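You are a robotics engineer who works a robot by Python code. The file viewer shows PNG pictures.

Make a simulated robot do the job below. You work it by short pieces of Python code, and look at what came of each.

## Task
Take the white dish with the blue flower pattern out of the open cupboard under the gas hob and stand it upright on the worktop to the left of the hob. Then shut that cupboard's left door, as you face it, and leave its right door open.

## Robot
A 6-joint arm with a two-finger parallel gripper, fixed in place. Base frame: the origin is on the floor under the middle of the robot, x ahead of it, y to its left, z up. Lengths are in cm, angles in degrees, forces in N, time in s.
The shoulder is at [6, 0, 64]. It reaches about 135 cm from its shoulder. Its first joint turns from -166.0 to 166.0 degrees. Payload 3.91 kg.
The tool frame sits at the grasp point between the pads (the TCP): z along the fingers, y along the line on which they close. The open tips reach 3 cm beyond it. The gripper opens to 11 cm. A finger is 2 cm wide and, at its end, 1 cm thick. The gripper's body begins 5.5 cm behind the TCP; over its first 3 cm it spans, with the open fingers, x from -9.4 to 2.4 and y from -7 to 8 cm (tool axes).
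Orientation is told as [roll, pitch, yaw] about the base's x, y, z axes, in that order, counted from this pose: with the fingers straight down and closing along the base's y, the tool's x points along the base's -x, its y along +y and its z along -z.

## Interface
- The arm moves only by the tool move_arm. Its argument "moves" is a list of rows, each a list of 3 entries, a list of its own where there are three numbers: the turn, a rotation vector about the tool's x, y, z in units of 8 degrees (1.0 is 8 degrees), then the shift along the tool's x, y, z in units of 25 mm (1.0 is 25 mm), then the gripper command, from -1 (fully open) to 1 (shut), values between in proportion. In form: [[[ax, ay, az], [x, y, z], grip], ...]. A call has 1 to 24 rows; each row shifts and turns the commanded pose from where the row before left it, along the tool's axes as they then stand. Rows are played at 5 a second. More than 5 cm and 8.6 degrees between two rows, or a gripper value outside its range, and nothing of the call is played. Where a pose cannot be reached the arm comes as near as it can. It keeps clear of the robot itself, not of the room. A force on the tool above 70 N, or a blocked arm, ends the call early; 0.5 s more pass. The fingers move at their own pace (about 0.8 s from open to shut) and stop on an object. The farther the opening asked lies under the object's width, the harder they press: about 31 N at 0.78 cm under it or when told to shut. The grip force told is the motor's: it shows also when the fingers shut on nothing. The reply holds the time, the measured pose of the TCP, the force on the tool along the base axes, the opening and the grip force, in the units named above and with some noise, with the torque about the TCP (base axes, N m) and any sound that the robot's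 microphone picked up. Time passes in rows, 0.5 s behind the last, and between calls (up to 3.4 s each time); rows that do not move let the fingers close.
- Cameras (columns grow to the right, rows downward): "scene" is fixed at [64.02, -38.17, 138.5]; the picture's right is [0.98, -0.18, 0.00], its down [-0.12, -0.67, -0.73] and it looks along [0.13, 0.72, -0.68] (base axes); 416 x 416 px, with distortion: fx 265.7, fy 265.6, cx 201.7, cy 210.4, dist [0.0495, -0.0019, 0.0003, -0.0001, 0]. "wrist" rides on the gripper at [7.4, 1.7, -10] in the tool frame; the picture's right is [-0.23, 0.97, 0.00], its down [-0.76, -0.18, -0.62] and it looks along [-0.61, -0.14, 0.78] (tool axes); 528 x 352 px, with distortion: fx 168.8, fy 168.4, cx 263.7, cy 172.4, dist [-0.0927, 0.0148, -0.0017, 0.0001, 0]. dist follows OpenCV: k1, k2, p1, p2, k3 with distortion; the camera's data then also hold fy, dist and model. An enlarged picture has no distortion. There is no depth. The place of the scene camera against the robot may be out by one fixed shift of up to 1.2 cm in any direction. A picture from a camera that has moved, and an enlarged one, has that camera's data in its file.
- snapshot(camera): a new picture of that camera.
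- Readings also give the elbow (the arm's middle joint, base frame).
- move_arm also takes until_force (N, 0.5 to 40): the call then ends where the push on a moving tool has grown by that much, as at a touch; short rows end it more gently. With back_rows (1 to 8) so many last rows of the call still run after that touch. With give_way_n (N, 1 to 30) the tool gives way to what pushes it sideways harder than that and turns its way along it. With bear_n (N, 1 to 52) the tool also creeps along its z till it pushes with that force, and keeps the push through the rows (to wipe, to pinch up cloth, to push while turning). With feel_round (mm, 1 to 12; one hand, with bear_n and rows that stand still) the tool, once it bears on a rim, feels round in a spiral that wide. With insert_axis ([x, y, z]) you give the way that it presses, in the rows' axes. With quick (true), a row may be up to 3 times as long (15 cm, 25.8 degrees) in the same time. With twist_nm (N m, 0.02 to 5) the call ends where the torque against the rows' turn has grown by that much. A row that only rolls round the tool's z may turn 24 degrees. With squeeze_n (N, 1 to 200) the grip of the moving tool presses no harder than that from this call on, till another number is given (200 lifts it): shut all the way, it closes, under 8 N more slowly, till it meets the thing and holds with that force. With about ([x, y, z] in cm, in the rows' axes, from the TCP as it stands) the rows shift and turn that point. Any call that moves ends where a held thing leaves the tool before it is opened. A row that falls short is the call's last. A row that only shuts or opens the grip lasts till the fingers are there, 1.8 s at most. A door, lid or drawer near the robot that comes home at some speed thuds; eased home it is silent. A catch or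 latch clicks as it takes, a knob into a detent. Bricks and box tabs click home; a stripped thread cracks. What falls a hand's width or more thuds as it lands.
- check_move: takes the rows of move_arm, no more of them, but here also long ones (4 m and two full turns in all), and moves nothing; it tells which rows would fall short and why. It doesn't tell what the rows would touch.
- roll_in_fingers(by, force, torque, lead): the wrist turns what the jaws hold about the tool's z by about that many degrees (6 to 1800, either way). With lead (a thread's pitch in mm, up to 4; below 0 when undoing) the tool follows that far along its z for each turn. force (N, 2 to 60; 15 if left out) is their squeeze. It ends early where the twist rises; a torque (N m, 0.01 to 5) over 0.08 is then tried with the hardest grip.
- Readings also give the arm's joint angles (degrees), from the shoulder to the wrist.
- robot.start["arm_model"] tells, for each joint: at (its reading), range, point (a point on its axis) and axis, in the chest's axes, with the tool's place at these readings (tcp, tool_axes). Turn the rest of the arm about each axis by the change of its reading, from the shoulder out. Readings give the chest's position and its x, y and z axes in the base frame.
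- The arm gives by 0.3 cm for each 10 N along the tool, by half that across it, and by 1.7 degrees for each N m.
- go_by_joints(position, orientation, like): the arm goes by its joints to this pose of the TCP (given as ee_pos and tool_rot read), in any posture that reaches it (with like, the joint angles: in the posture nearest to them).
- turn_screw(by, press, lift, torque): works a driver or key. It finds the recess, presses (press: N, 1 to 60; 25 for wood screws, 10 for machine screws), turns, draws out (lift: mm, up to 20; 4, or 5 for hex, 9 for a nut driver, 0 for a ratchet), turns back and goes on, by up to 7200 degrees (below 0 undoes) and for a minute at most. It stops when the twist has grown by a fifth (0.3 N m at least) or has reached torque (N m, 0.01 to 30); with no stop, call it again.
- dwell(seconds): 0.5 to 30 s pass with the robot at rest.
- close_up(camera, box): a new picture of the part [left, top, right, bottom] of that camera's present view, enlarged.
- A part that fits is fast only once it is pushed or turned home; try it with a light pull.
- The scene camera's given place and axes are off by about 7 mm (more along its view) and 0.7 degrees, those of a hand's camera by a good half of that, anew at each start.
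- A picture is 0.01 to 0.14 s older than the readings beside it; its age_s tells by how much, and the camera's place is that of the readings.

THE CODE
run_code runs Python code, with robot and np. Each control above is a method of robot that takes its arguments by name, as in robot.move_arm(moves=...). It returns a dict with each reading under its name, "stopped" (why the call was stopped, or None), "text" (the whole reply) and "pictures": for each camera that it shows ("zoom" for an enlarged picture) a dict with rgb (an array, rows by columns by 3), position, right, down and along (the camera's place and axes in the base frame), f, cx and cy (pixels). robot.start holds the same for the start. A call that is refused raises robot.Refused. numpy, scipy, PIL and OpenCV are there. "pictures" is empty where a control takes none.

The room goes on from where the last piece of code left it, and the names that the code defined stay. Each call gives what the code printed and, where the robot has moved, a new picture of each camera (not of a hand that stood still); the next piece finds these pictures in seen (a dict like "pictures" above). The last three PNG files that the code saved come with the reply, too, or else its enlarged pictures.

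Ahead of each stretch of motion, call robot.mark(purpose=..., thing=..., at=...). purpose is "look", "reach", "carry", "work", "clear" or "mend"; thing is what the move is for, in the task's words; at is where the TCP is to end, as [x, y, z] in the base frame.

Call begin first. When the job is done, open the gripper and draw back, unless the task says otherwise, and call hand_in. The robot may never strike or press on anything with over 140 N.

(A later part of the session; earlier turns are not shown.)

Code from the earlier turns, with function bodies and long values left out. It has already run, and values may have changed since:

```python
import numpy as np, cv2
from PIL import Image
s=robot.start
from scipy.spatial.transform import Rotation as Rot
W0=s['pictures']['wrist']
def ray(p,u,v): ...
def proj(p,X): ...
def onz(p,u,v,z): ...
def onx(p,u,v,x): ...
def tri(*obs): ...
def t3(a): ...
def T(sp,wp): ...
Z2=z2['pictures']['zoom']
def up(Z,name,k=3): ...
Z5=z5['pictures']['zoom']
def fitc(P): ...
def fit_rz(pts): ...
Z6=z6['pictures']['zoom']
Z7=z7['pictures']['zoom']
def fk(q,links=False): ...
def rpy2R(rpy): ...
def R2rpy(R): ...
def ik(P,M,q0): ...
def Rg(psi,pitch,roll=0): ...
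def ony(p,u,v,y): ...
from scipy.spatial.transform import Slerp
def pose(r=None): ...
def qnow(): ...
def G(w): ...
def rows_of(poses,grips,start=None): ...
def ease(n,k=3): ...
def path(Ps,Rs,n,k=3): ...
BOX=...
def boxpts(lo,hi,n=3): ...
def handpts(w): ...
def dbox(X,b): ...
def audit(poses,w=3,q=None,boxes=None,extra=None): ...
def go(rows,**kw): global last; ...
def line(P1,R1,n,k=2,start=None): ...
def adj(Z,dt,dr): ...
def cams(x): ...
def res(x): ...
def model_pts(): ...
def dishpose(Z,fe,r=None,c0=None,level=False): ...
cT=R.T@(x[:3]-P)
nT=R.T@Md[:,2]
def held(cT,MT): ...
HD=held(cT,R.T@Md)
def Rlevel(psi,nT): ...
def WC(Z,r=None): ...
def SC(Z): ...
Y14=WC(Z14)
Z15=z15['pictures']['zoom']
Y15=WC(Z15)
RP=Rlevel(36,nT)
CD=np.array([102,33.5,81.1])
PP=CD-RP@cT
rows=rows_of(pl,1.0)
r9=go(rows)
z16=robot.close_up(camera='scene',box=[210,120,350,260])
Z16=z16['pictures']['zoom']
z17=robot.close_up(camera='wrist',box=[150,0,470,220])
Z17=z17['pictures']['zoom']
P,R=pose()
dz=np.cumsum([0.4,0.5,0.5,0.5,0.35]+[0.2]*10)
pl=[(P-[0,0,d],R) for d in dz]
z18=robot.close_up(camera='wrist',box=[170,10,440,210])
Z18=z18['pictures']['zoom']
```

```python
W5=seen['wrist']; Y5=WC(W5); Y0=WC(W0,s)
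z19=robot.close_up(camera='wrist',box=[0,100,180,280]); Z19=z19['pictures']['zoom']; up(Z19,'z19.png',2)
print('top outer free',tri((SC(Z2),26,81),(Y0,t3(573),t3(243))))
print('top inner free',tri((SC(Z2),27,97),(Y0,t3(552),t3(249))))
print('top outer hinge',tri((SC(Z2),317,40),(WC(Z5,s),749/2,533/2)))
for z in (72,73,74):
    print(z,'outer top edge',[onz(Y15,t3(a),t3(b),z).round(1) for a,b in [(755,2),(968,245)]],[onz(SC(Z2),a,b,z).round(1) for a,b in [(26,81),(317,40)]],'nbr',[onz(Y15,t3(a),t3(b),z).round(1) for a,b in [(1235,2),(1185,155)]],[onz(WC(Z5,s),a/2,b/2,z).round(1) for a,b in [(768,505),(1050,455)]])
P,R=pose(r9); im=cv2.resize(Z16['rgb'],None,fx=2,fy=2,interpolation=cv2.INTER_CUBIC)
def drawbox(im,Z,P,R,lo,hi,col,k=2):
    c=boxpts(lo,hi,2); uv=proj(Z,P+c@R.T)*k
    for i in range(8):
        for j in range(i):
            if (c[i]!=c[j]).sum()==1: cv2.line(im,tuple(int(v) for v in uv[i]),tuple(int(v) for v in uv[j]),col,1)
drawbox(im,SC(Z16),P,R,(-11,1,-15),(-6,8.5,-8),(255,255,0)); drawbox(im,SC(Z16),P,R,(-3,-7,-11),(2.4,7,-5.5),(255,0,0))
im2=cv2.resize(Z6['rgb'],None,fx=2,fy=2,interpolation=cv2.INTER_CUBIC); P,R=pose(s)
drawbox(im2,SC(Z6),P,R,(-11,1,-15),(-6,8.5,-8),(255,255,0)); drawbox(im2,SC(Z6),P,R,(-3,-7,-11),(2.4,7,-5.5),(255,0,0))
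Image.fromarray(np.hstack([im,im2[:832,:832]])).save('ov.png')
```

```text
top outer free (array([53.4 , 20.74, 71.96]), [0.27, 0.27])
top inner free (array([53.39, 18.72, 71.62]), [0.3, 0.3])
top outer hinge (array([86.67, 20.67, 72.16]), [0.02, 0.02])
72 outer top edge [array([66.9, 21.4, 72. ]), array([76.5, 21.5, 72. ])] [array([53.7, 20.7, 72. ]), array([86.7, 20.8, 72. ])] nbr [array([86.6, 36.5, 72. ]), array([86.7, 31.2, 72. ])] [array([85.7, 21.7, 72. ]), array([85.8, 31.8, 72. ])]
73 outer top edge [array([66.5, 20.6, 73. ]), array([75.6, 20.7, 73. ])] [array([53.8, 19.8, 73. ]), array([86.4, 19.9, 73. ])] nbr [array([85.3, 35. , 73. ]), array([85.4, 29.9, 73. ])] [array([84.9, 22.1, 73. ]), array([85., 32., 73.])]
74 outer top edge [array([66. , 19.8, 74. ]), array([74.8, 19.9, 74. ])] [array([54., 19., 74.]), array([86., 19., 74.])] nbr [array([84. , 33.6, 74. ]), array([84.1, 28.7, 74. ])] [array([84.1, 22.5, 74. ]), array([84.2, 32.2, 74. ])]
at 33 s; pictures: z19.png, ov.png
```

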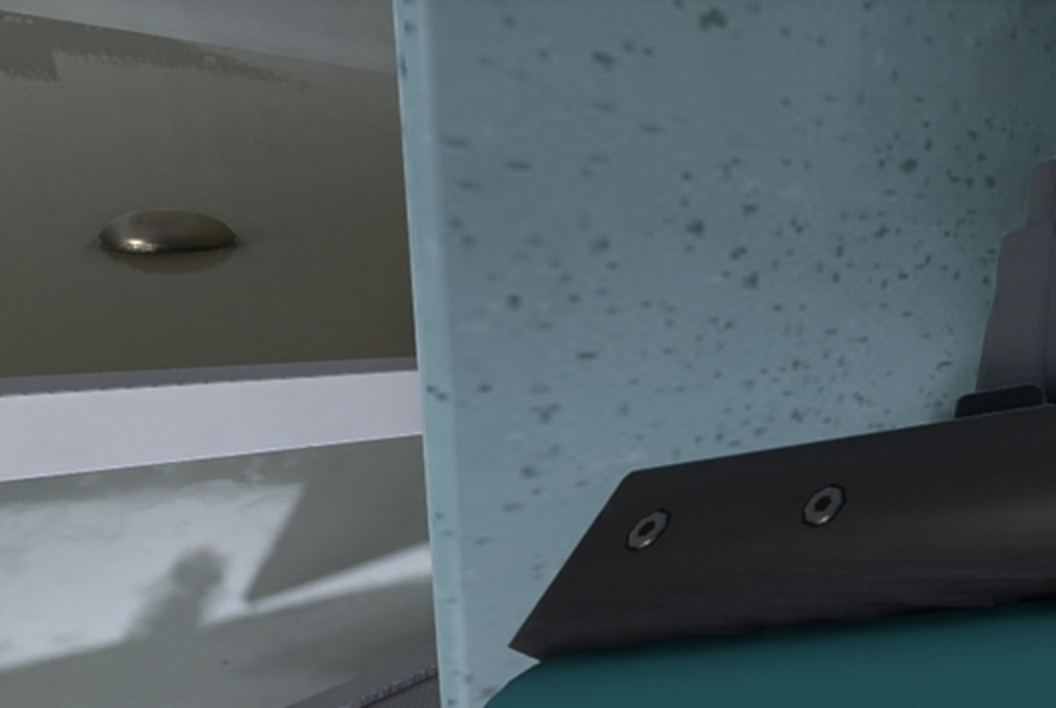

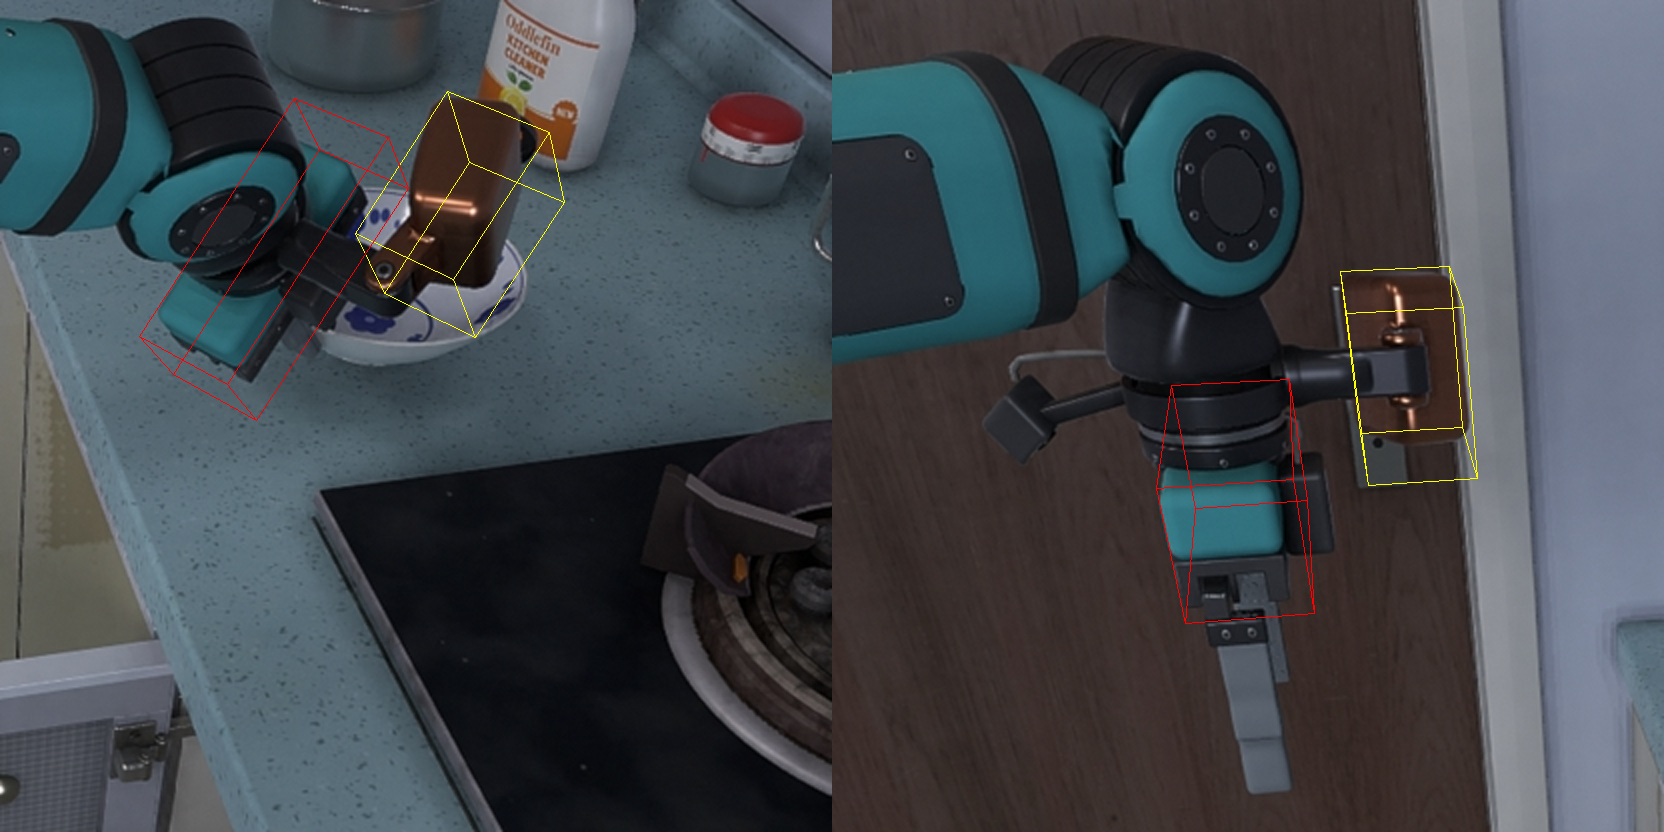

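```python
def handpts(w): return dict(fing=boxpts((-1,-w/2-1,-5.5),(1,w/2+1,3)),body=boxpts((-4.5,-7,-13),(2.4,7,-5.5)),gad=boxpts((-11.3,-1,-15.5),(-6,8.5,-8)),cam=boxpts((5,-1,-14),(10.5,4.5,-9)))
H=np.array([86.5,20.8]); TIP=boxpts((-1,-0.9,2.7),(1,0.9,2.8),2)
def pushpose(th,off=0,r=28,z=65):
    a=np.radians(th); d=np.array([-np.sin(a),-np.cos(a),0]); n=np.array([-np.cos(a),np.sin(a),0])
    R=Rg(-24-21*th/90,10+17*th/90,-90*SGN)
    tip=np.r_[H,z]+r*d; P=tip-3*R[:,2]
    m=((P+TIP@R.T-np.r_[H,z])@n).min()
    return P+n*(off-m),R
for SGN in (1,-1):
    if Rg(0,0,-90*SGN)[2,0]<0: break
print(SGN,Rg(0,0,-90*SGN).round(1))
P,R=pose(); Pp,Rp=pushpose(90,3.0)
Pr=P-6*R[:,2]
sl=Slerp([0,1],Rot.from_matrix([R,Rp]))
pl=path([P,P-3*R[:,2],Pr,(80,27,91),(65,28,81),Pp],[R,R,R,sl(0.3).as_matrix(),sl(0.72).as_matrix(),Rp],22,3)
BOX['dish']=((94,25,80),(110.5,42,85.5)); BOX['ldoor']=((53.3,18.5,10),(87,21.2,72.5)); BOX['lcab']=((86.2,19,0),(150,105,75))
B2={k:v for k,v in BOX.items() if k!='dish'}
q=audit(pl,2.4,boxes=B2)
rowsA=[[[0,0,0],[0,0,0],G(2.4)]]+rows_of(pl,[G(2.4)]*8+[1.0]*14)
print(max(np.linalg.norm(r[1])*2.5 for r in rowsA),max(np.linalg.norm(r[0])*8 for r in rowsA)); print(robot.check_move(moves=rowsA)['text'])
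print([ (R.T@(p-P)).round(2) for p,_ in pl[:5]])
arc=[pushpose(t) for t in np.linspace(90,0,10)]
B3={k:v for k,v in B2.items() if k not in('ldoor','rail')}
audit(arc,0,q=q,boxes=B3)
for t,(p,r) in zip(np.linspace(90,0,10),arc):
    a=np.radians(t); d=np.array([-np.sin(a),-np.cos(a),0]); n=np.array([-np.cos(a),np.sin(a),0]); o={}
    for k,v in handpts(0).items():
        X=p+v@r.T-np.r_[H,0]; o[k]=round(float(dbox(np.c_[X@d,X@n,X[:,2]],((0,-2,10),(33.3,0,72.5)))),1)
    print(t,o)
```

```text
1 [[ 0.  0.  1.]
 [ 0.  1.  0.]
 [-1.  0.  0.]]
0 [95.  28.  85.9] [-14.  24.  86.  25.  35.  53.] 0.0 [(1.5, 'fing', 'top'), (4.9, 'body', 'top')]
1 [94.1 27.3 87.3] [-14.  23.  87.  25.  36.  53.] 0.0 [(2.9, 'fing', 'top'), (5.0, 'fing', 'hob')]
2 [92.8 26.2 89.5] [-13.  21.  87.  25.  38.  53.] 0.0 [(5.0, 'fing', 'top'), (5.2, 'fing', 'hob')]
3 [90.7 25.6 91.1] [-14.  18.  89.  17.  38.  58.] 0.0 [(6.5, 'fing', 'hob'), (6.7, 'fing', 'top')]
4 [88.1 25.6 91.8] [-16.  16.  91.   9.  38.  64.] 0.0 [(7.3, 'fing', 'top'), (8.5, 'fing', 'hob')]
5 [85.4 26.  91.9] [-18.  13.  94.   0.  37.  71.] 0.0 [(7.4, 'fing', 'top'), (10.5, 'fing', 'hob')]
6 [82.8 26.5 91.6] [-20.  11.  97.  -8.  37.  77.] 0.0 [(7.3, 'fing', 'top'), (12.5, 'fing', 'hob')]
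7 [80.1 27.  91. ] [-22.  10. 100. -16.  38.  84.] 0.0 [(7.8, 'fing', 'top'), (13.7, 'fing', 'lcab')]
8 [77.6 27.4 90.2] [-25.   8. 103. -24.  39.  91.] 0.0 [(8.7, 'fing', 'top'), (14.4, 'fing', 'lcab')]
9 [75.1 27.7 89.2] [-27.   7. 106. -32.  40.  98.] 0.0 [(9.2, 'fing', 'top'), (14.1, 'fing', 'ldoor')]
10 [72.7 28.  87.9] [-30.   6. 109. -39.  42. 104.] 0.0 [(10.0, 'fing', 'top'), (13.0, 'fing', 'ldoor')]
11 [70.4 28.1 86.3] [-32.   5. 111. -45.  45. 110.] 0.0 [(11.2, 'fing', 'top'), (11.6, 'fing', 'ldoor')]
12 [68.3 28.1 84.6] [-34.   5. 114. -51.  48. 115.] 0.0 [(10.1, 'fing', 'ldoor'), (12.6, 'fing', 'top')]
13 [66.4 28.1 82.6] [-36.   6. 117. -56.  51. 120.] 0.0 [(8.4, 'fing', 'ldoor'), (11.9, 'body', 'ldoor')]
14 [64.6 28.  80.5] [-38.   6. 119. -61.  54. 124.] 0.0 [(6.7, 'fing', 'ldoor'), (10.1, 'body', 'ldoor')]
15 [63.  27.8 78.3] [-40.   7. 122. -64.  57. 128.] 0.0 [(5.1, 'fing', 'ldoor'), (8.3, 'body', 'ldoor')]
16 [61.6 27.6 76. ] [-41.   9. 124. -67.  59. 131.] 0.0 [(3.6, 'fing', 'ldoor'), (6.6, 'body', 'ldoor')]
17 [60.3 27.3 73.7] [-43.  10. 126. -69.  61. 135.] 0.0 [(2.5, 'fing', 'ldoor'), (5.8, 'body', 'ldoor')]
18 [59.  27.1 71.2] [-44.  12. 128. -71.  63. 138.] 0.0 [(2.2, 'fing', 'ldoor'), (4.7, 'body', 'ldoor')]
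19 [57.8 26.8 68.8] [-45.  14. 130. -73.  66. 142.] 0.0 [(1.9, 'fing', 'ldoor'), (4.3, 'body', 'ldoor')]
20 [57.  26.6 67.2] [-46.  16. 131. -73.  67. 144.] 0.0 [(1.7, 'fing', 'ldoor'), (4.2, 'body', 'ldoor')]
21 [56.6 26.5 66.4] [-46.  17. 131. -74.  68. 145.] 0.0 [(1.6, 'fing', 'ldoor'), (4.4, 'body', 'ldoor')]
2.733191792763634 4.8310935981472705
every row is in reach
[array([ 0.01, -0.01, -0.91]), array([ 0.01, -0.01, -2.73]), array([-0.05,  0.04, -5.46]), array([ 0.67, -0.49, -8.01]), array([ 2.23, -1.68, -9.89])]
0 [56.6 23.5 66.4] [-44.  15. 133. -76.  67. 145.] 0.0 [(23.1, 'gad', 'top'), (24.9, 'body', 'top')]
1 [56.8 18.5 66.3] [-40.  13. 138. -84.  65. 148.] 0.0 [(23.5, 'gad', 'top'), (25.1, 'body', 'top')]
2 [57.9 13.6 66.2] [-34.  12. 141. -92.  63. 151.] 0.0 [(23.1, 'gad', 'top'), (24.5, 'body', 'top')]
3 [59.8  9.  66.1] [ -28.   12.  143. -102.   61.  154.] 0.0 [(21.9, 'gad', 'top'), (23.1, 'body', 'top')]
4 [62.5  4.7 66. ] [ -21.   12.  143. -113.   59.  156.] 0.0 [(19.9, 'gad', 'top'), (20.7, 'fing', 'top')]
5 [65.9  1.1 65.9] [ -15.   14.  142. -123.   58.  159.] 0.0 [(17.2, 'gad', 'top'), (17.7, 'fing', 'top')]
6 [69.9 -1.9 65.8] [ -10.   17.  139. -131.   57.  162.] 0.0 [(14.0, 'gad', 'top'), (14.3, 'fing', 'top')]
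7 [74.2 -4.1 65.7] [  -6.   19.  136. -138.   57.  163.] 0.0 [(10.5, 'gad', 'top'), (11.1, 'body', 'top')]
8 [78.7 -5.4 65.6] [  -4.   22.  132. -144.   56.  165.] 0.0 [(6.7, 'gad', 'top'), (7.5, 'body', 'top')]
9 [83.5 -6.  65.5] [  -2.   26.  127. -148.   56.  166.] 0.0 [(2.8, 'gad', 'top'), (4.7, 'body', 'top')]
90.0 {'fing': 0.0, 'body': 3.6, 'gad': 5.9, 'cam': 10.4}
80.0 {'fing': 0.0, 'body': 3.9, 'gad': 6.6, 'cam': 11.0}
70.0 {'fing': 0.0, 'body': 4.5, 'gad': 7.3, 'cam': 11.6}
60.0 {'fing': 0.0, 'body': 5.1, 'gad': 7.9, 'cam': 12.2}
50.0 {'fing': 0.0, 'body': 5.8, 'gad': 8.4, 'cam': 12.7}
40.0 {'fing': 0.0, 'body': 6.6, 'gad': 8.9, 'cam': 13.0}
30.0 {'fing': 0.0, 'body': 6.9, 'gad': 9.0, 'cam': 12.9}
20.0 {'fing': 0.0, 'body': 6.2, 'gad': 8.1, 'cam': 12.2}
10.0 {'fing': 0.0, 'body': 5.4, 'gad': 7.0, 'cam': 11.3}
0.0 {'fing': 0.0, 'body': 4.4, 'gad': 5.8, 'cam': 10.1}
at 33 s; pictures: scene, wrist
```

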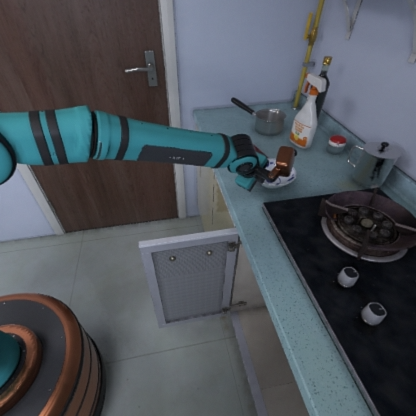

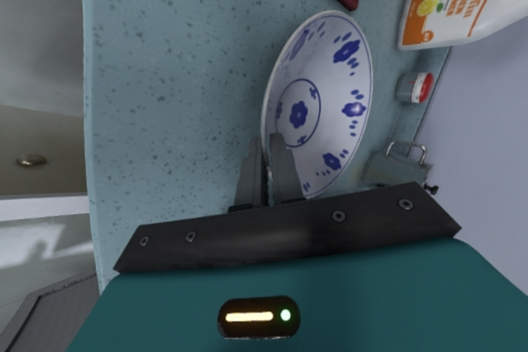

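```python
P,R=pose(); pl=line(P-7*R[:,2],R,5,2)
robot.mark(purpose='clear',thing='white dish with the blue flower pattern',at=[float(v) for v in pl[-1][0]])
r11=go([[[0,0,0],[0,0,0],G(2.4)]]+rows_of(pl,G(2.4)))
z20=robot.close_up(camera='wrist',box=[170,0,440,200]); Z20=z20['pictures']['zoom']; up(Z20,'z20.png')
```

```text
time: 35.3
ee_pos: [92.03, 25.49, 90.64]
tool_rot: [39.3, 1.2, -54.3]
wrist_force: [0.7, -1.3, 0.3]
wrist_torque: [0.02, -0.03, 0.0]
grip_width: 2.36
grip_force: 0.1
joint angles: [-13.2, 18.9, 0.0, 88.2, 24.4, 38.4, 53.2]
elbow: [29.13, 5.35, 118.61]
joints allow a turn about the tool's z of: [120.0, -220.0]
chest position: [6.29, 0.02, 63.97]
chest axes: [[1.0, 0.0, -0.0044], [0.0, 1.0, -0.0008], [0.0044, 0.0008, 1.0]]
at 35 s; pictures: scene, wrist, z20.png
```

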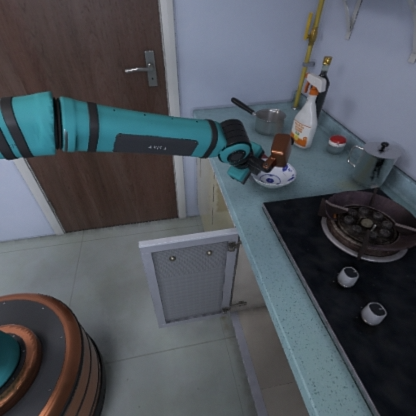

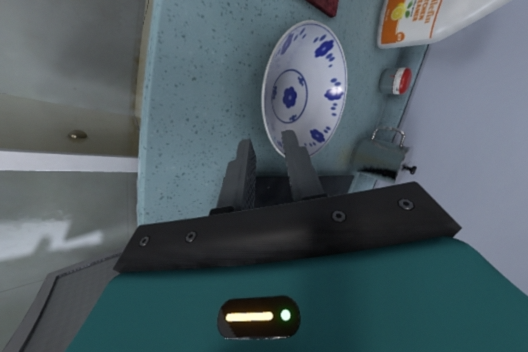

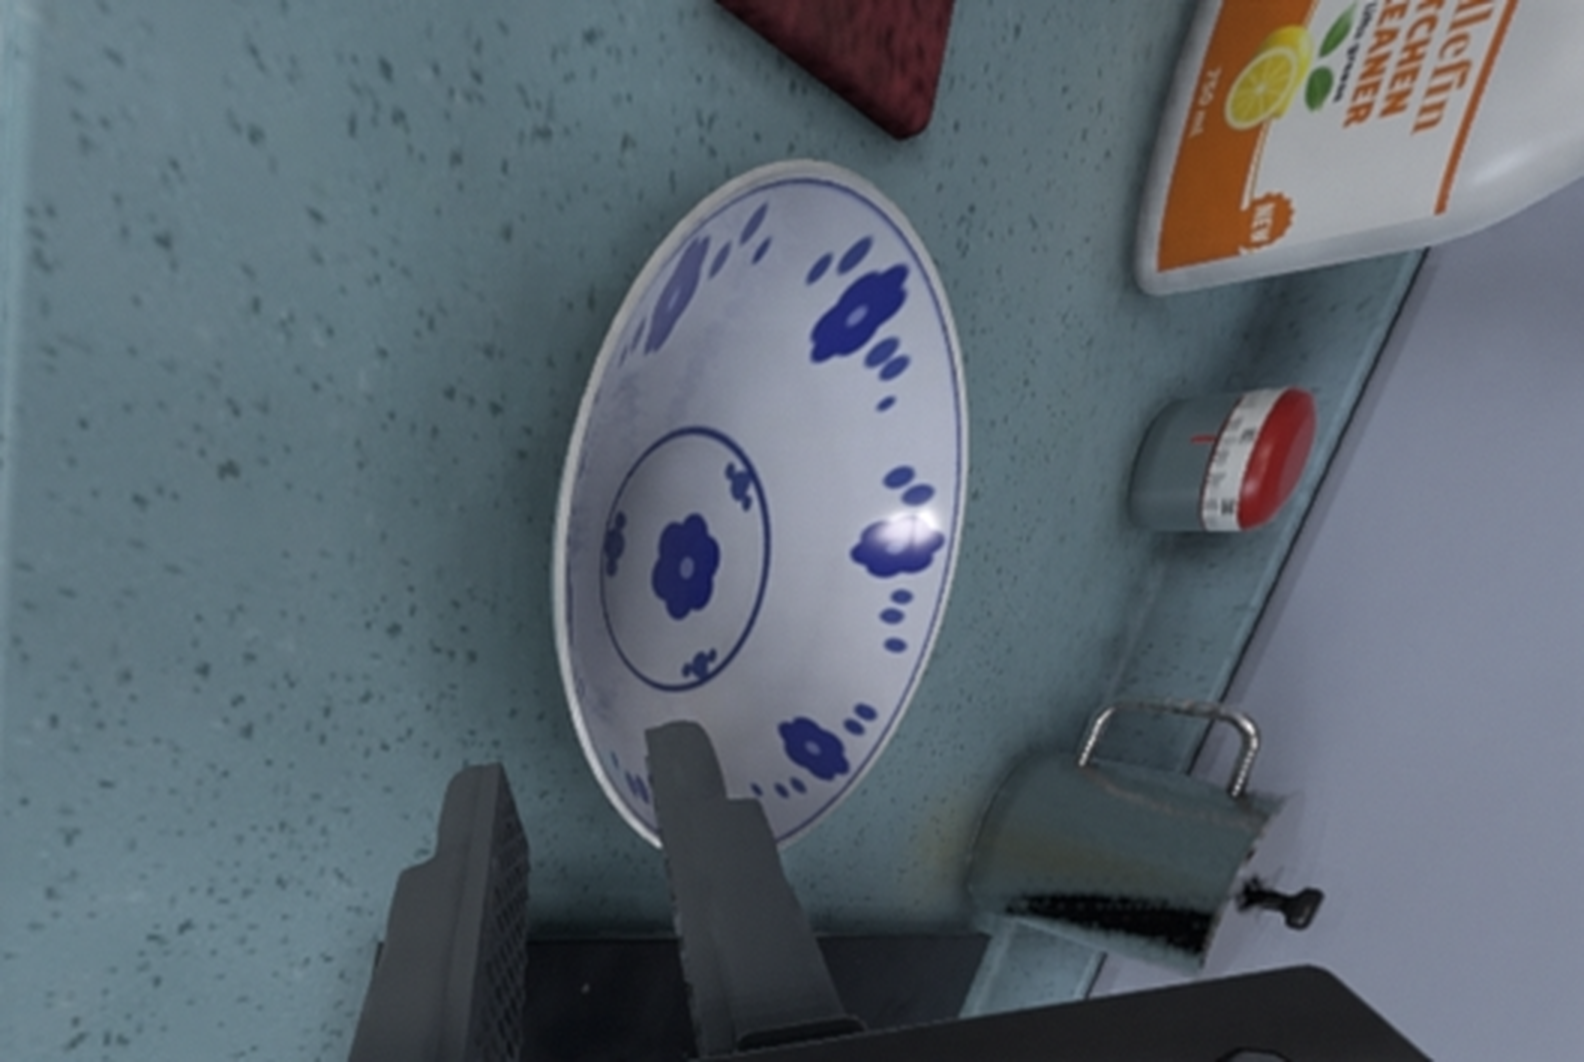

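```python
fe20={'c':(686,568),'f1':(855,316),'f3':(813,748),'f6':(677,294),'s1':(740,486),'s2':(700,664),'s3':(615,544)}
x,e=dishpose(Z20,fe20,c0=np.array([102,33.5,81.])); print(x.round(2),e)
def pushpose(th,off=0,r=28,z=63):
    a=np.radians(th); d=np.array([-np.sin(a),-np.cos(a),0]); n=np.array([-np.cos(a),np.sin(a),0])
    R=Rg(-24-23*th/90,10+17*th/90,-98)
    tip=np.r_[H,z]+r*d; P=tip-3*R[:,2]
    m=((P+TIP@R.T-np.r_[H,z])@n).min()
    return P+n*(off-m),R
P,R=pose(); Pp,Rp=pushpose(90,2.5); sl=Slerp([0,1],Rot.from_matrix([R,Rp]))
pl=path([P,(80,27.5,90),(63,30.5,77),Pp],[R,sl(0.25).as_matrix(),sl(0.72).as_matrix(),Rp],17,3)
q=audit(pl,2.4)
rowsA=rows_of(pl,[G(2.4)]*3+[1.0]*14)
print(max(np.linalg.norm(r[1])*2.5 for r in rowsA),max(np.linalg.norm(r[0])*8 for r in rowsA))
arc=[pushpose(t) for t in np.linspace(80,0,7)]
audit(arc,0,q=q,boxes=B3)
print(robot.check_move(moves=rows_of(pl+arc,1.0))['text'])
```

```text
[102.03  33.4   81.3   -0.57   0.7    8.98] 0.21027548074606178
0 [90.9 25.6 90.7] [-14.  18.  89.  22.  38.  55.] 0.0 [(2.8, 'fing', 'dish'), (6.2, 'fing', 'hob')]
1 [88.8 26.  90.8] [-15.  17.  91.  16.  37.  59.] 0.0 [(4.3, 'fing', 'dish'), (6.3, 'fing', 'top')]
2 [85.5 26.5 90.7] [-17.  14.  95.   6.  36.  66.] 0.0 [(6.2, 'fing', 'top'), (6.5, 'fing', 'dish')]
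3 [82.3 27.  90.5] [-20.  11.  98.  -4.  37.  74.] 0.0 [(6.4, 'fing', 'top'), (9.0, 'fing', 'dish')]
4 [79.2 27.7 89.8] [-23.   9. 101. -14.  37.  82.] 0.0 [(7.2, 'fing', 'top'), (11.7, 'fing', 'dish')]
5 [76.2 28.4 88.6] [-26.   8. 104. -23.  39.  90.] 0.0 [(8.1, 'fing', 'top'), (13.9, 'fing', 'lcab')]
6 [73.3 29.1 87.1] [-29.   7. 107. -32.  41.  98.] 0.0 [(9.0, 'fing', 'top'), (12.9, 'fing', 'ldoor')]
7 [70.7 29.8 85.3] [-32.   7. 110. -40.  44. 105.] 0.0 [(10.5, 'fing', 'top'), (11.7, 'fing', 'ldoor')]
8 [68.2 30.3 83.1] [-35.   7. 113. -47.  47. 111.] 0.0 [(10.3, 'fing', 'ldoor'), (12.5, 'fing', 'top')]
9 [66.  30.6 80.8] [-38.   7. 116. -53.  50. 116.] 0.0 [(8.8, 'fing', 'ldoor'), (12.0, 'body', 'ldoor')]
10 [63.9 30.6 78.2] [-40.   8. 119. -58.  54. 121.] 0.0 [(7.3, 'fing', 'ldoor'), (10.3, 'body', 'ldoor')]
11 [62.1 30.2 75.5] [-42.  10. 121. -62.  57. 125.] 0.0 [(5.8, 'fing', 'ldoor'), (8.6, 'body', 'ldoor')]
12 [60.5 29.5 72.8] [-43.  11. 124. -65.  60. 129.] 0.0 [(4.7, 'fing', 'ldoor'), (6.9, 'body', 'ldoor')]
13 [59.1 28.5 70. ] [-44.  13. 127. -68.  63. 132.] 0.0 [(3.6, 'fing', 'ldoor'), (5.3, 'body', 'ldoor')]
14 [57.8 27.3 67.2] [-45.  16. 129. -71.  65. 136.] 0.0 [(2.3, 'fing', 'ldoor'), (3.8, 'body', 'ldoor')]
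15 [57.1 26.4 65.3] [-46.  18. 130. -73.  67. 138.] 0.0 [(1.5, 'fing', 'ldoor'), (3.5, 'body', 'ldoor')]
16 [56.7 26.  64.4] [-46.  19. 131. -73.  68. 139.] 0.0 [(1.0, 'fing', 'ldoor'), (3.7, 'body', 'ldoor')]
3.2882526512408567 5.346715401462984
0 [56.9 18.5 64.3] [-40.  16. 138. -83.  65. 143.] 0.0 [(22.6, 'gad', 'top'), (24.5, 'gad', 'lcab')]
1 [58.5 12.  64.2] [-33.  14. 142. -95.  63. 146.] 0.0 [(21.9, 'gad', 'top'), (23.9, 'gad', 'lcab')]
2 [61.6  6.1 64. ] [ -24.   15.  144. -109.   61.  150.] 0.0 [(19.9, 'gad', 'top'), (21.9, 'gad', 'lcab')]
3 [66.   1.1 63.9] [ -15.   17.  142. -123.   60.  153.] 0.0 [(16.5, 'gad', 'top'), (18.6, 'body', 'top')]
4 [71.4 -2.7 63.8] [  -9.   20.  138. -134.   59.  156.] 0.0 [(12.2, 'gad', 'top'), (14.4, 'body', 'top')]
5 [77.2 -5.  63.7] [  -4.   23.  133. -143.   58.  158.] 0.0 [(7.5, 'gad', 'top'), (10.3, 'body', 'top')]
6 [83.4 -6.  63.5] [  -2.   27.  127. -149.   58.  159.] 0.0 [(2.4, 'gad', 'top'), (7.4, 'body', 'top')]
every row is in reach
at 35 s; pictures: scene, wrist
```

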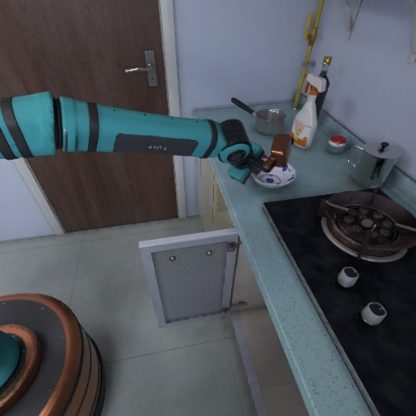

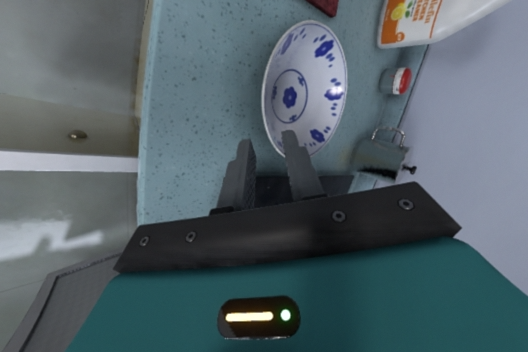

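```python
robot.mark(purpose='reach',thing="cupboard's left door",at=[float(v) for v in Pp])
r12=go(rowsA)
z21=robot.close_up(camera='scene',box=[90,170,270,350]); Z21=z21['pictures']['zoom']; up(Z21,'z21.png',2)
```

```text
time: 39.9
ee_pos: [56.59, 25.86, 64.26]
tool_rot: [-15.2, -61.7, -29.5]
wrist_force: [0.1, -1.1, 0.2]
wrist_torque: [0.01, 0.04, 0.01]
grip_width: 0.0
grip_force: 24.4
joint angles: [-45.8, 18.2, 0.0, 131.6, -73.6, 67.9, 139.3]
elbow: [22.11, 16.46, 118.68]
joints allow a turn about the tool's z of: [30.0, -310.0]
chest position: [6.25, 0.13, 63.89]
chest axes: [[1.0, 0.0, -0.0031], [0.0, 1.0, -0.002], [0.0031, 0.002, 1.0]]
at 40 s; pictures: scene, wrist, z21.png
```

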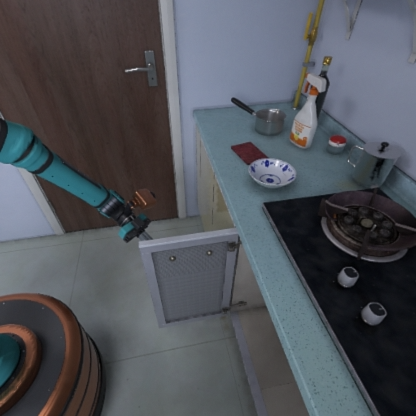

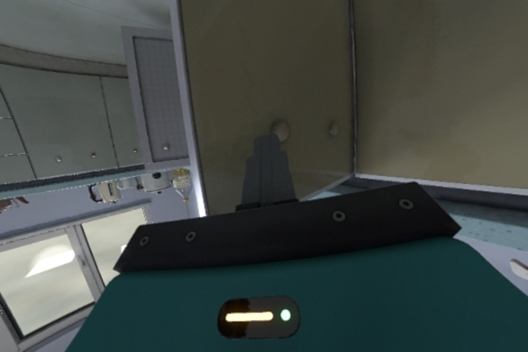

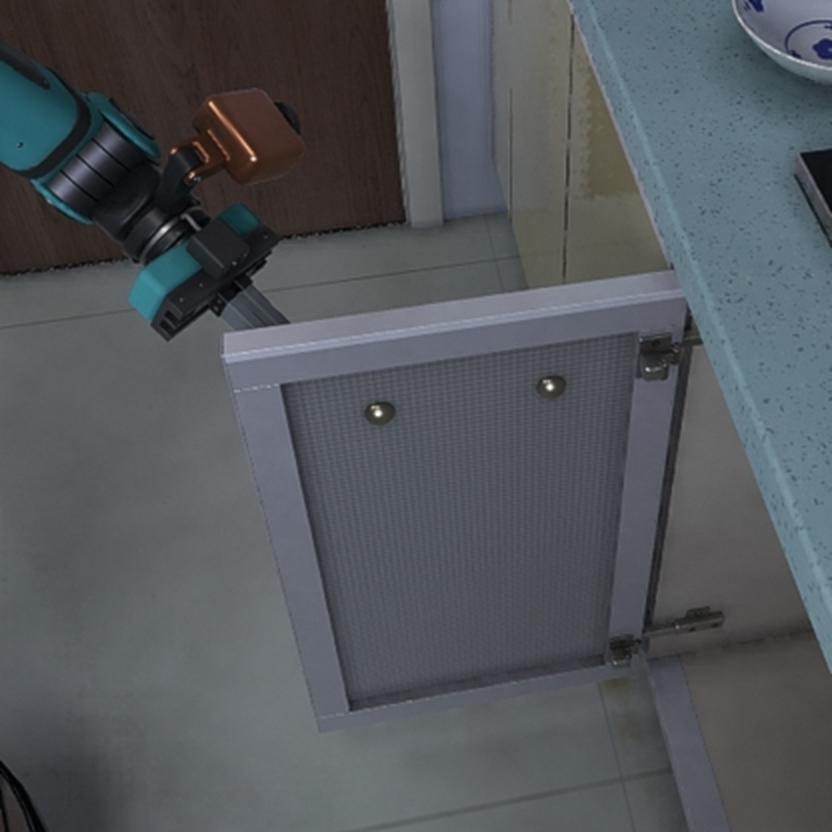

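```python
v=np.array([2,2.8,3.6,4.3,4.8,5,5,5,5,5,5,4.8,4.6,4.3,4,3.6,3.2,2.8,2.4,2,1.5]); th=90-np.cumsum(v)/v.sum()*76
pl=[pushpose(90,1.8),pushpose(90,0.9),pushpose(90,0.0)]+[pushpose(t) for t in th]
rows=rows_of(pl,1.0); print(len(rows),max(np.linalg.norm(r[1])*2.5 for r in rows))
ck=robot.check_move(moves=rows)['text']; print(ck)
if 'every row is in reach' in ck:
    robot.mark(purpose='work',thing="cupboard's left door",at=[float(x) for x in pl[-1][0]])
    r13=go(rows)
    z22=robot.close_up(camera='scene',box=[170,210,370,410]); Z22=z22['pictures']['zoom']; up(Z22,'z22.png',2)
```

```text
24 2.3627225532573437
every row is in reach
time: 45.2
ee_pos: [76.93, -4.97, 63.66]
tool_rot: [-31.3, -75.1, 4.4]
wrist_force: [0.2, 0.0, 0.7]
wrist_torque: [0.02, -0.01, 0.02]
grip_width: 0.0
grip_force: 24.4
joint angles: [-4.7, 22.8, 0.0, 133.8, -142.0, 58.3, 157.7]
elbow: [32.94, 2.0, 116.93]
joints allow a turn about the tool's z of: [10.0, -330.0]
chest position: [6.19, 0.15, 63.89]
chest axes: [[1.0, 0.0, -0.0042], [0.0, 1.0, -0.0002], [0.0042, 0.0002, 1.0]]
at 45 s; pictures: scene, wrist, z22.png
```

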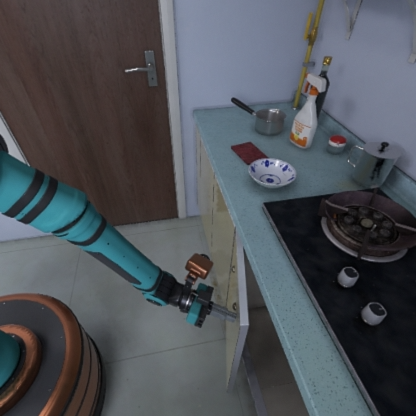

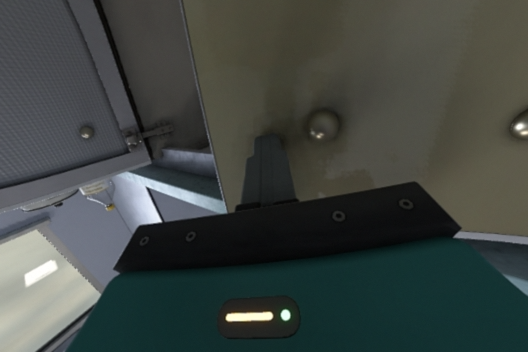

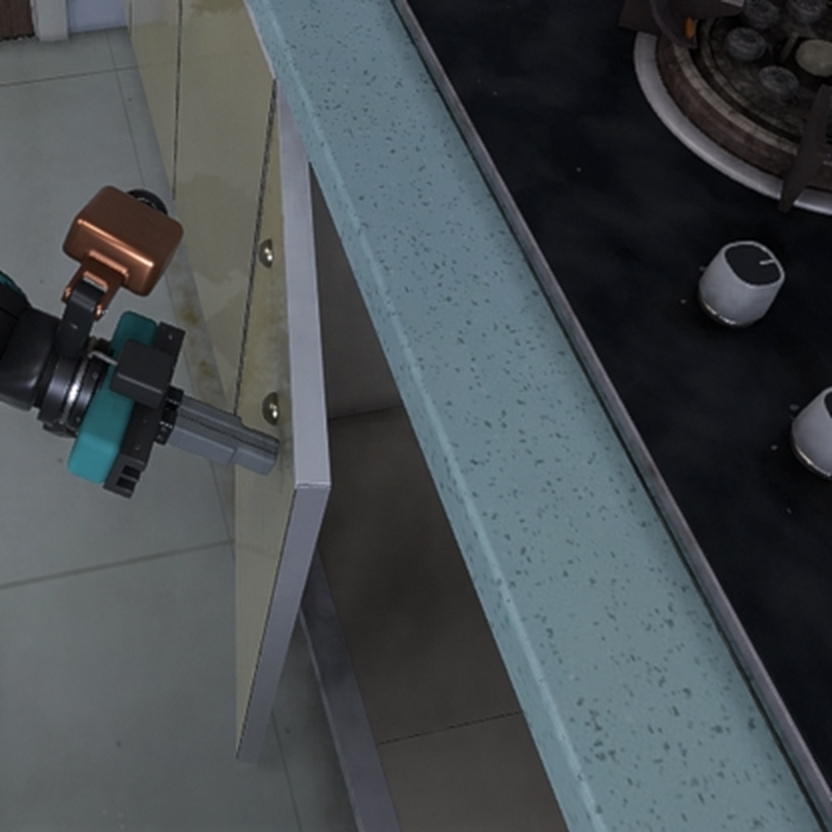

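```python
ths=[13,11.5,10,8.5,7,5.5,4.3,3.2,2.3,1.5,0.9,0.3,-0.3,-0.9,-1.5,-2.1]
pl=[pushpose(t) for t in ths]
robot.mark(purpose='work',thing="cupboard's left door",at=[float(x) for x in pushpose(0)[0]])
r14=go(rows_of(pl,1.0),until_force=7)
z23=robot.close_up(camera='scene',box=[170,210,370,410]); Z23=z23['pictures']['zoom']; up(Z23,'z23.png',2)
z24=robot.close_up(camera='wrist',box=[60,0,400,230]); Z24=z24['pictures']['zoom']; up(Z24,'z24.png',2)
```

```text
time: 49.2
ee_pos: [83.38, -5.84, 63.55]
tool_rot: [-39.3, -77.6, 16.2]
wrist_force: [-0.7, 0.2, 0.5]
wrist_torque: [-0.05, 0.01, -0.02]
grip_width: 0.0
grip_force: 24.4
joint angles: [-2.2, 26.9, 0.0, 127.7, -149.5, 58.2, 159.5]
elbow: [37.1, 1.18, 114.95]
joints allow a turn about the tool's z of: [10.0, -330.0]
chest position: [6.21, 0.14, 63.89]
chest axes: [[1.0, 0.0, -0.0044], [0.0, 1.0, -0.0001], [0.0044, 0.0001, 1.0]]
heard: click
stopped in row 15: the force on the tool changed by as much as was asked; the commanded pose now lies on the row's line, as far along as the tool got
at 49 s; pictures: scene, wrist, z23.png, z24.png
```

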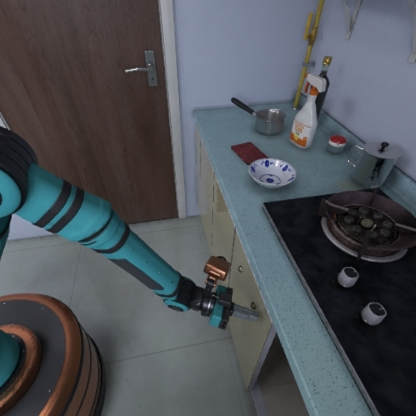

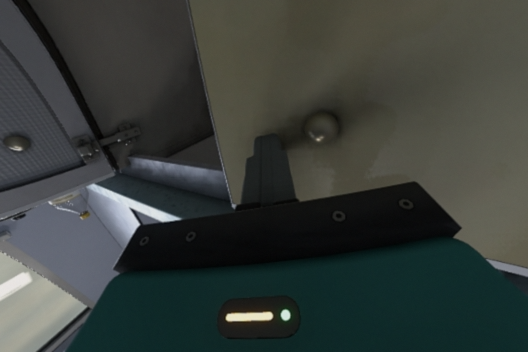

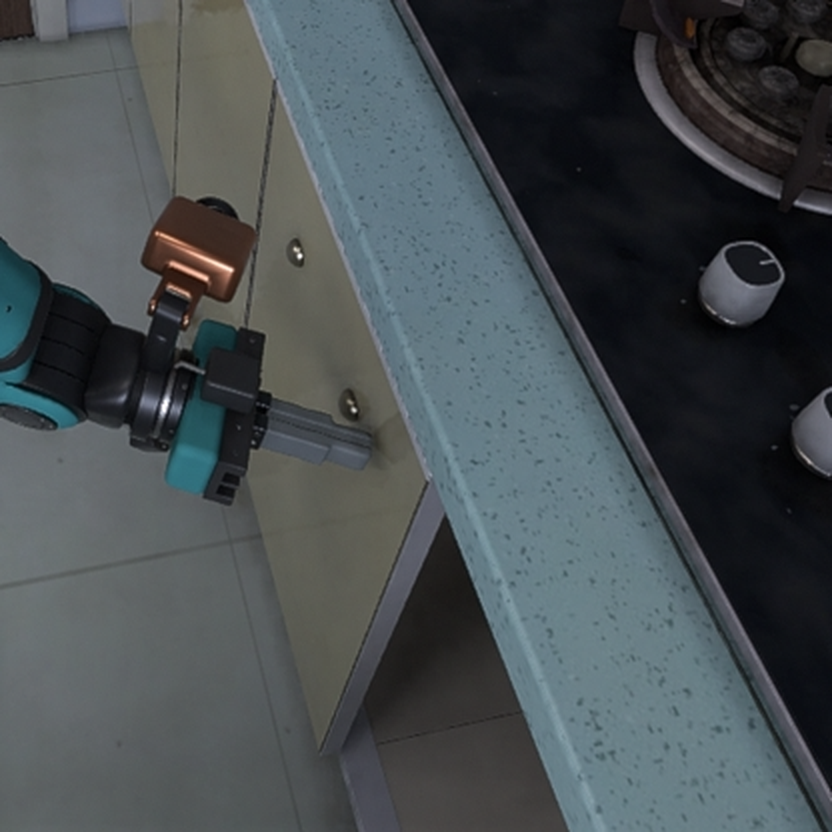

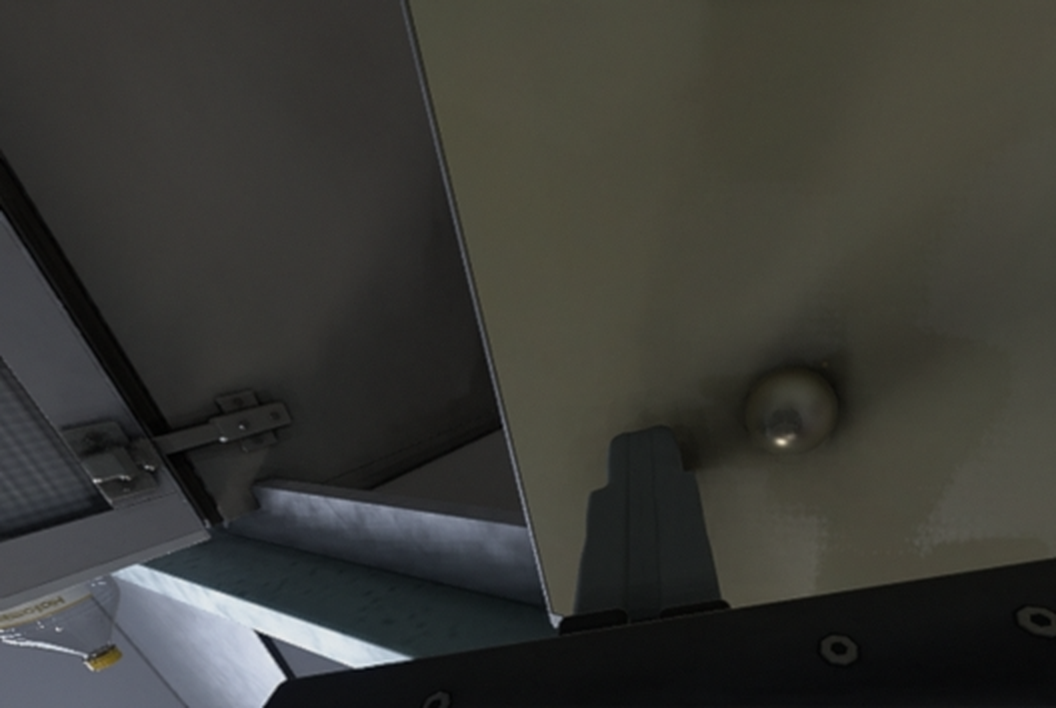

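```python
P,R=pose(); P1=P+np.array([-14,3,4.]); pl=line(P1,R,7,3)
audit(pl[-1:],11,boxes=B3)
robot.mark(purpose='clear',thing="cupboard's left door",at=[float(x) for x in P1])
r15=go(rows_of(pl,[1,1,1,-1,-1,-1,-1]))
z25=robot.close_up(camera='scene',box=[170,210,370,410]); Z25=z25['pictures']['zoom']; up(Z25,'z25.png',2)
z26=robot.close_up(camera='scene',box=[190,90,390,240]); Z26=z26['pictures']['zoom']; up(Z26,'z26.png',2)
```

```text
0 [69.4 -2.8 67.6] [  -7.   15.  142. -145.   62.  160.] 0.0 [(12.4, 'fing', 'top'), (16.6, 'body', 'top')]
time: 51.0
ee_pos: [69.49, -2.9, 67.57]
tool_rot: [-39.0, -77.5, 16.1]
wrist_force: [-0.1, 0.1, 0.4]
wrist_torque: [-0.01, 0.02, 0.0]
grip_width: 11.01
grip_force: 0.0
joint angles: [-6.5, 14.9, 0.0, 142.6, -145.7, 61.4, 159.6]
elbow: [25.65, 2.23, 120.01]
joints allow a turn about the tool's z of: [10.0, -330.0]
chest position: [6.14, 0.16, 63.9]
chest axes: [[1.0, 0.0, -0.0034], [0.0, 1.0, -0.0002], [0.0034, 0.0002, 1.0]]
at 51 s; pictures: scene, wrist, z25.png, z26.png
```

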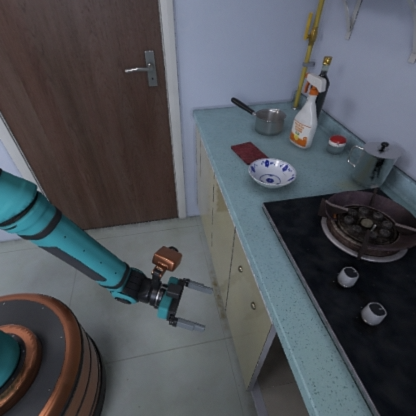

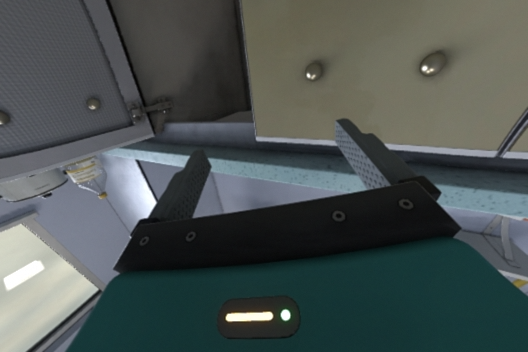

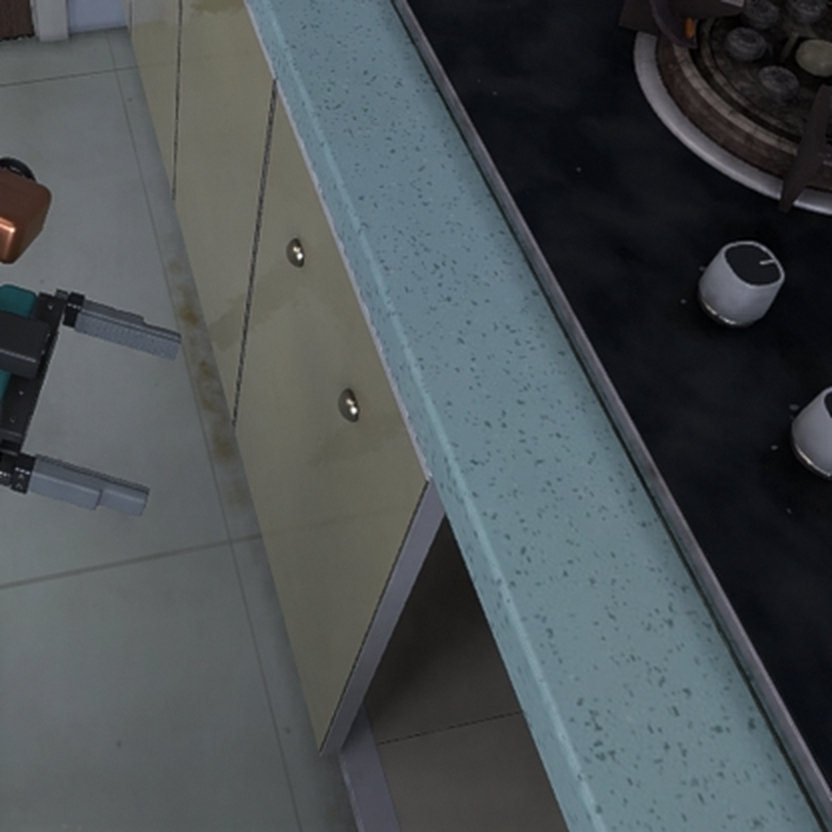

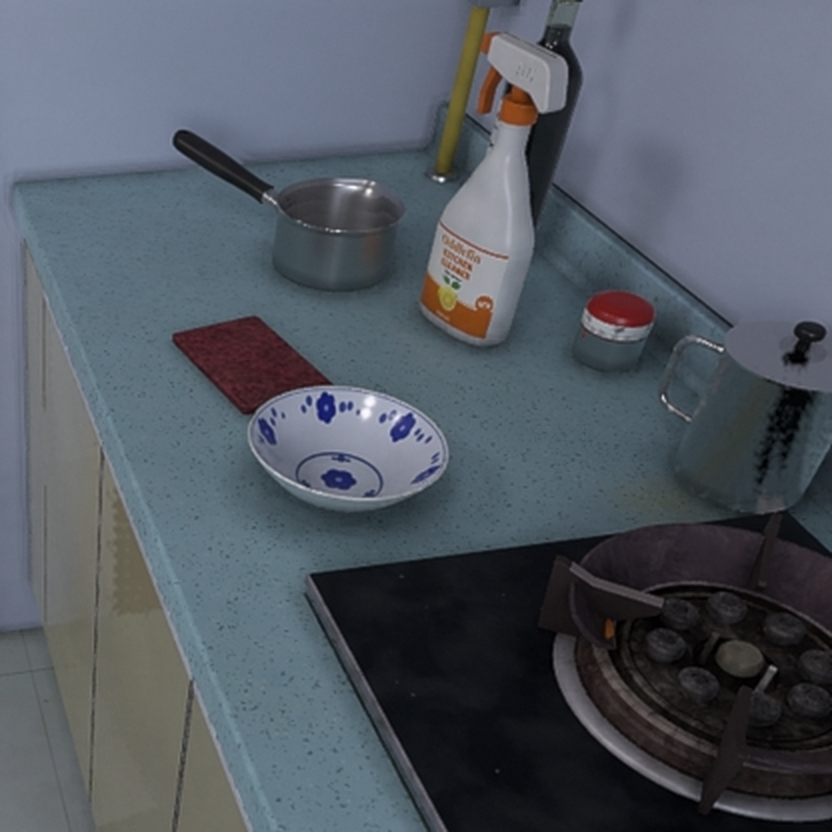

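Request:
hand_in()

```text
Handed in.
```

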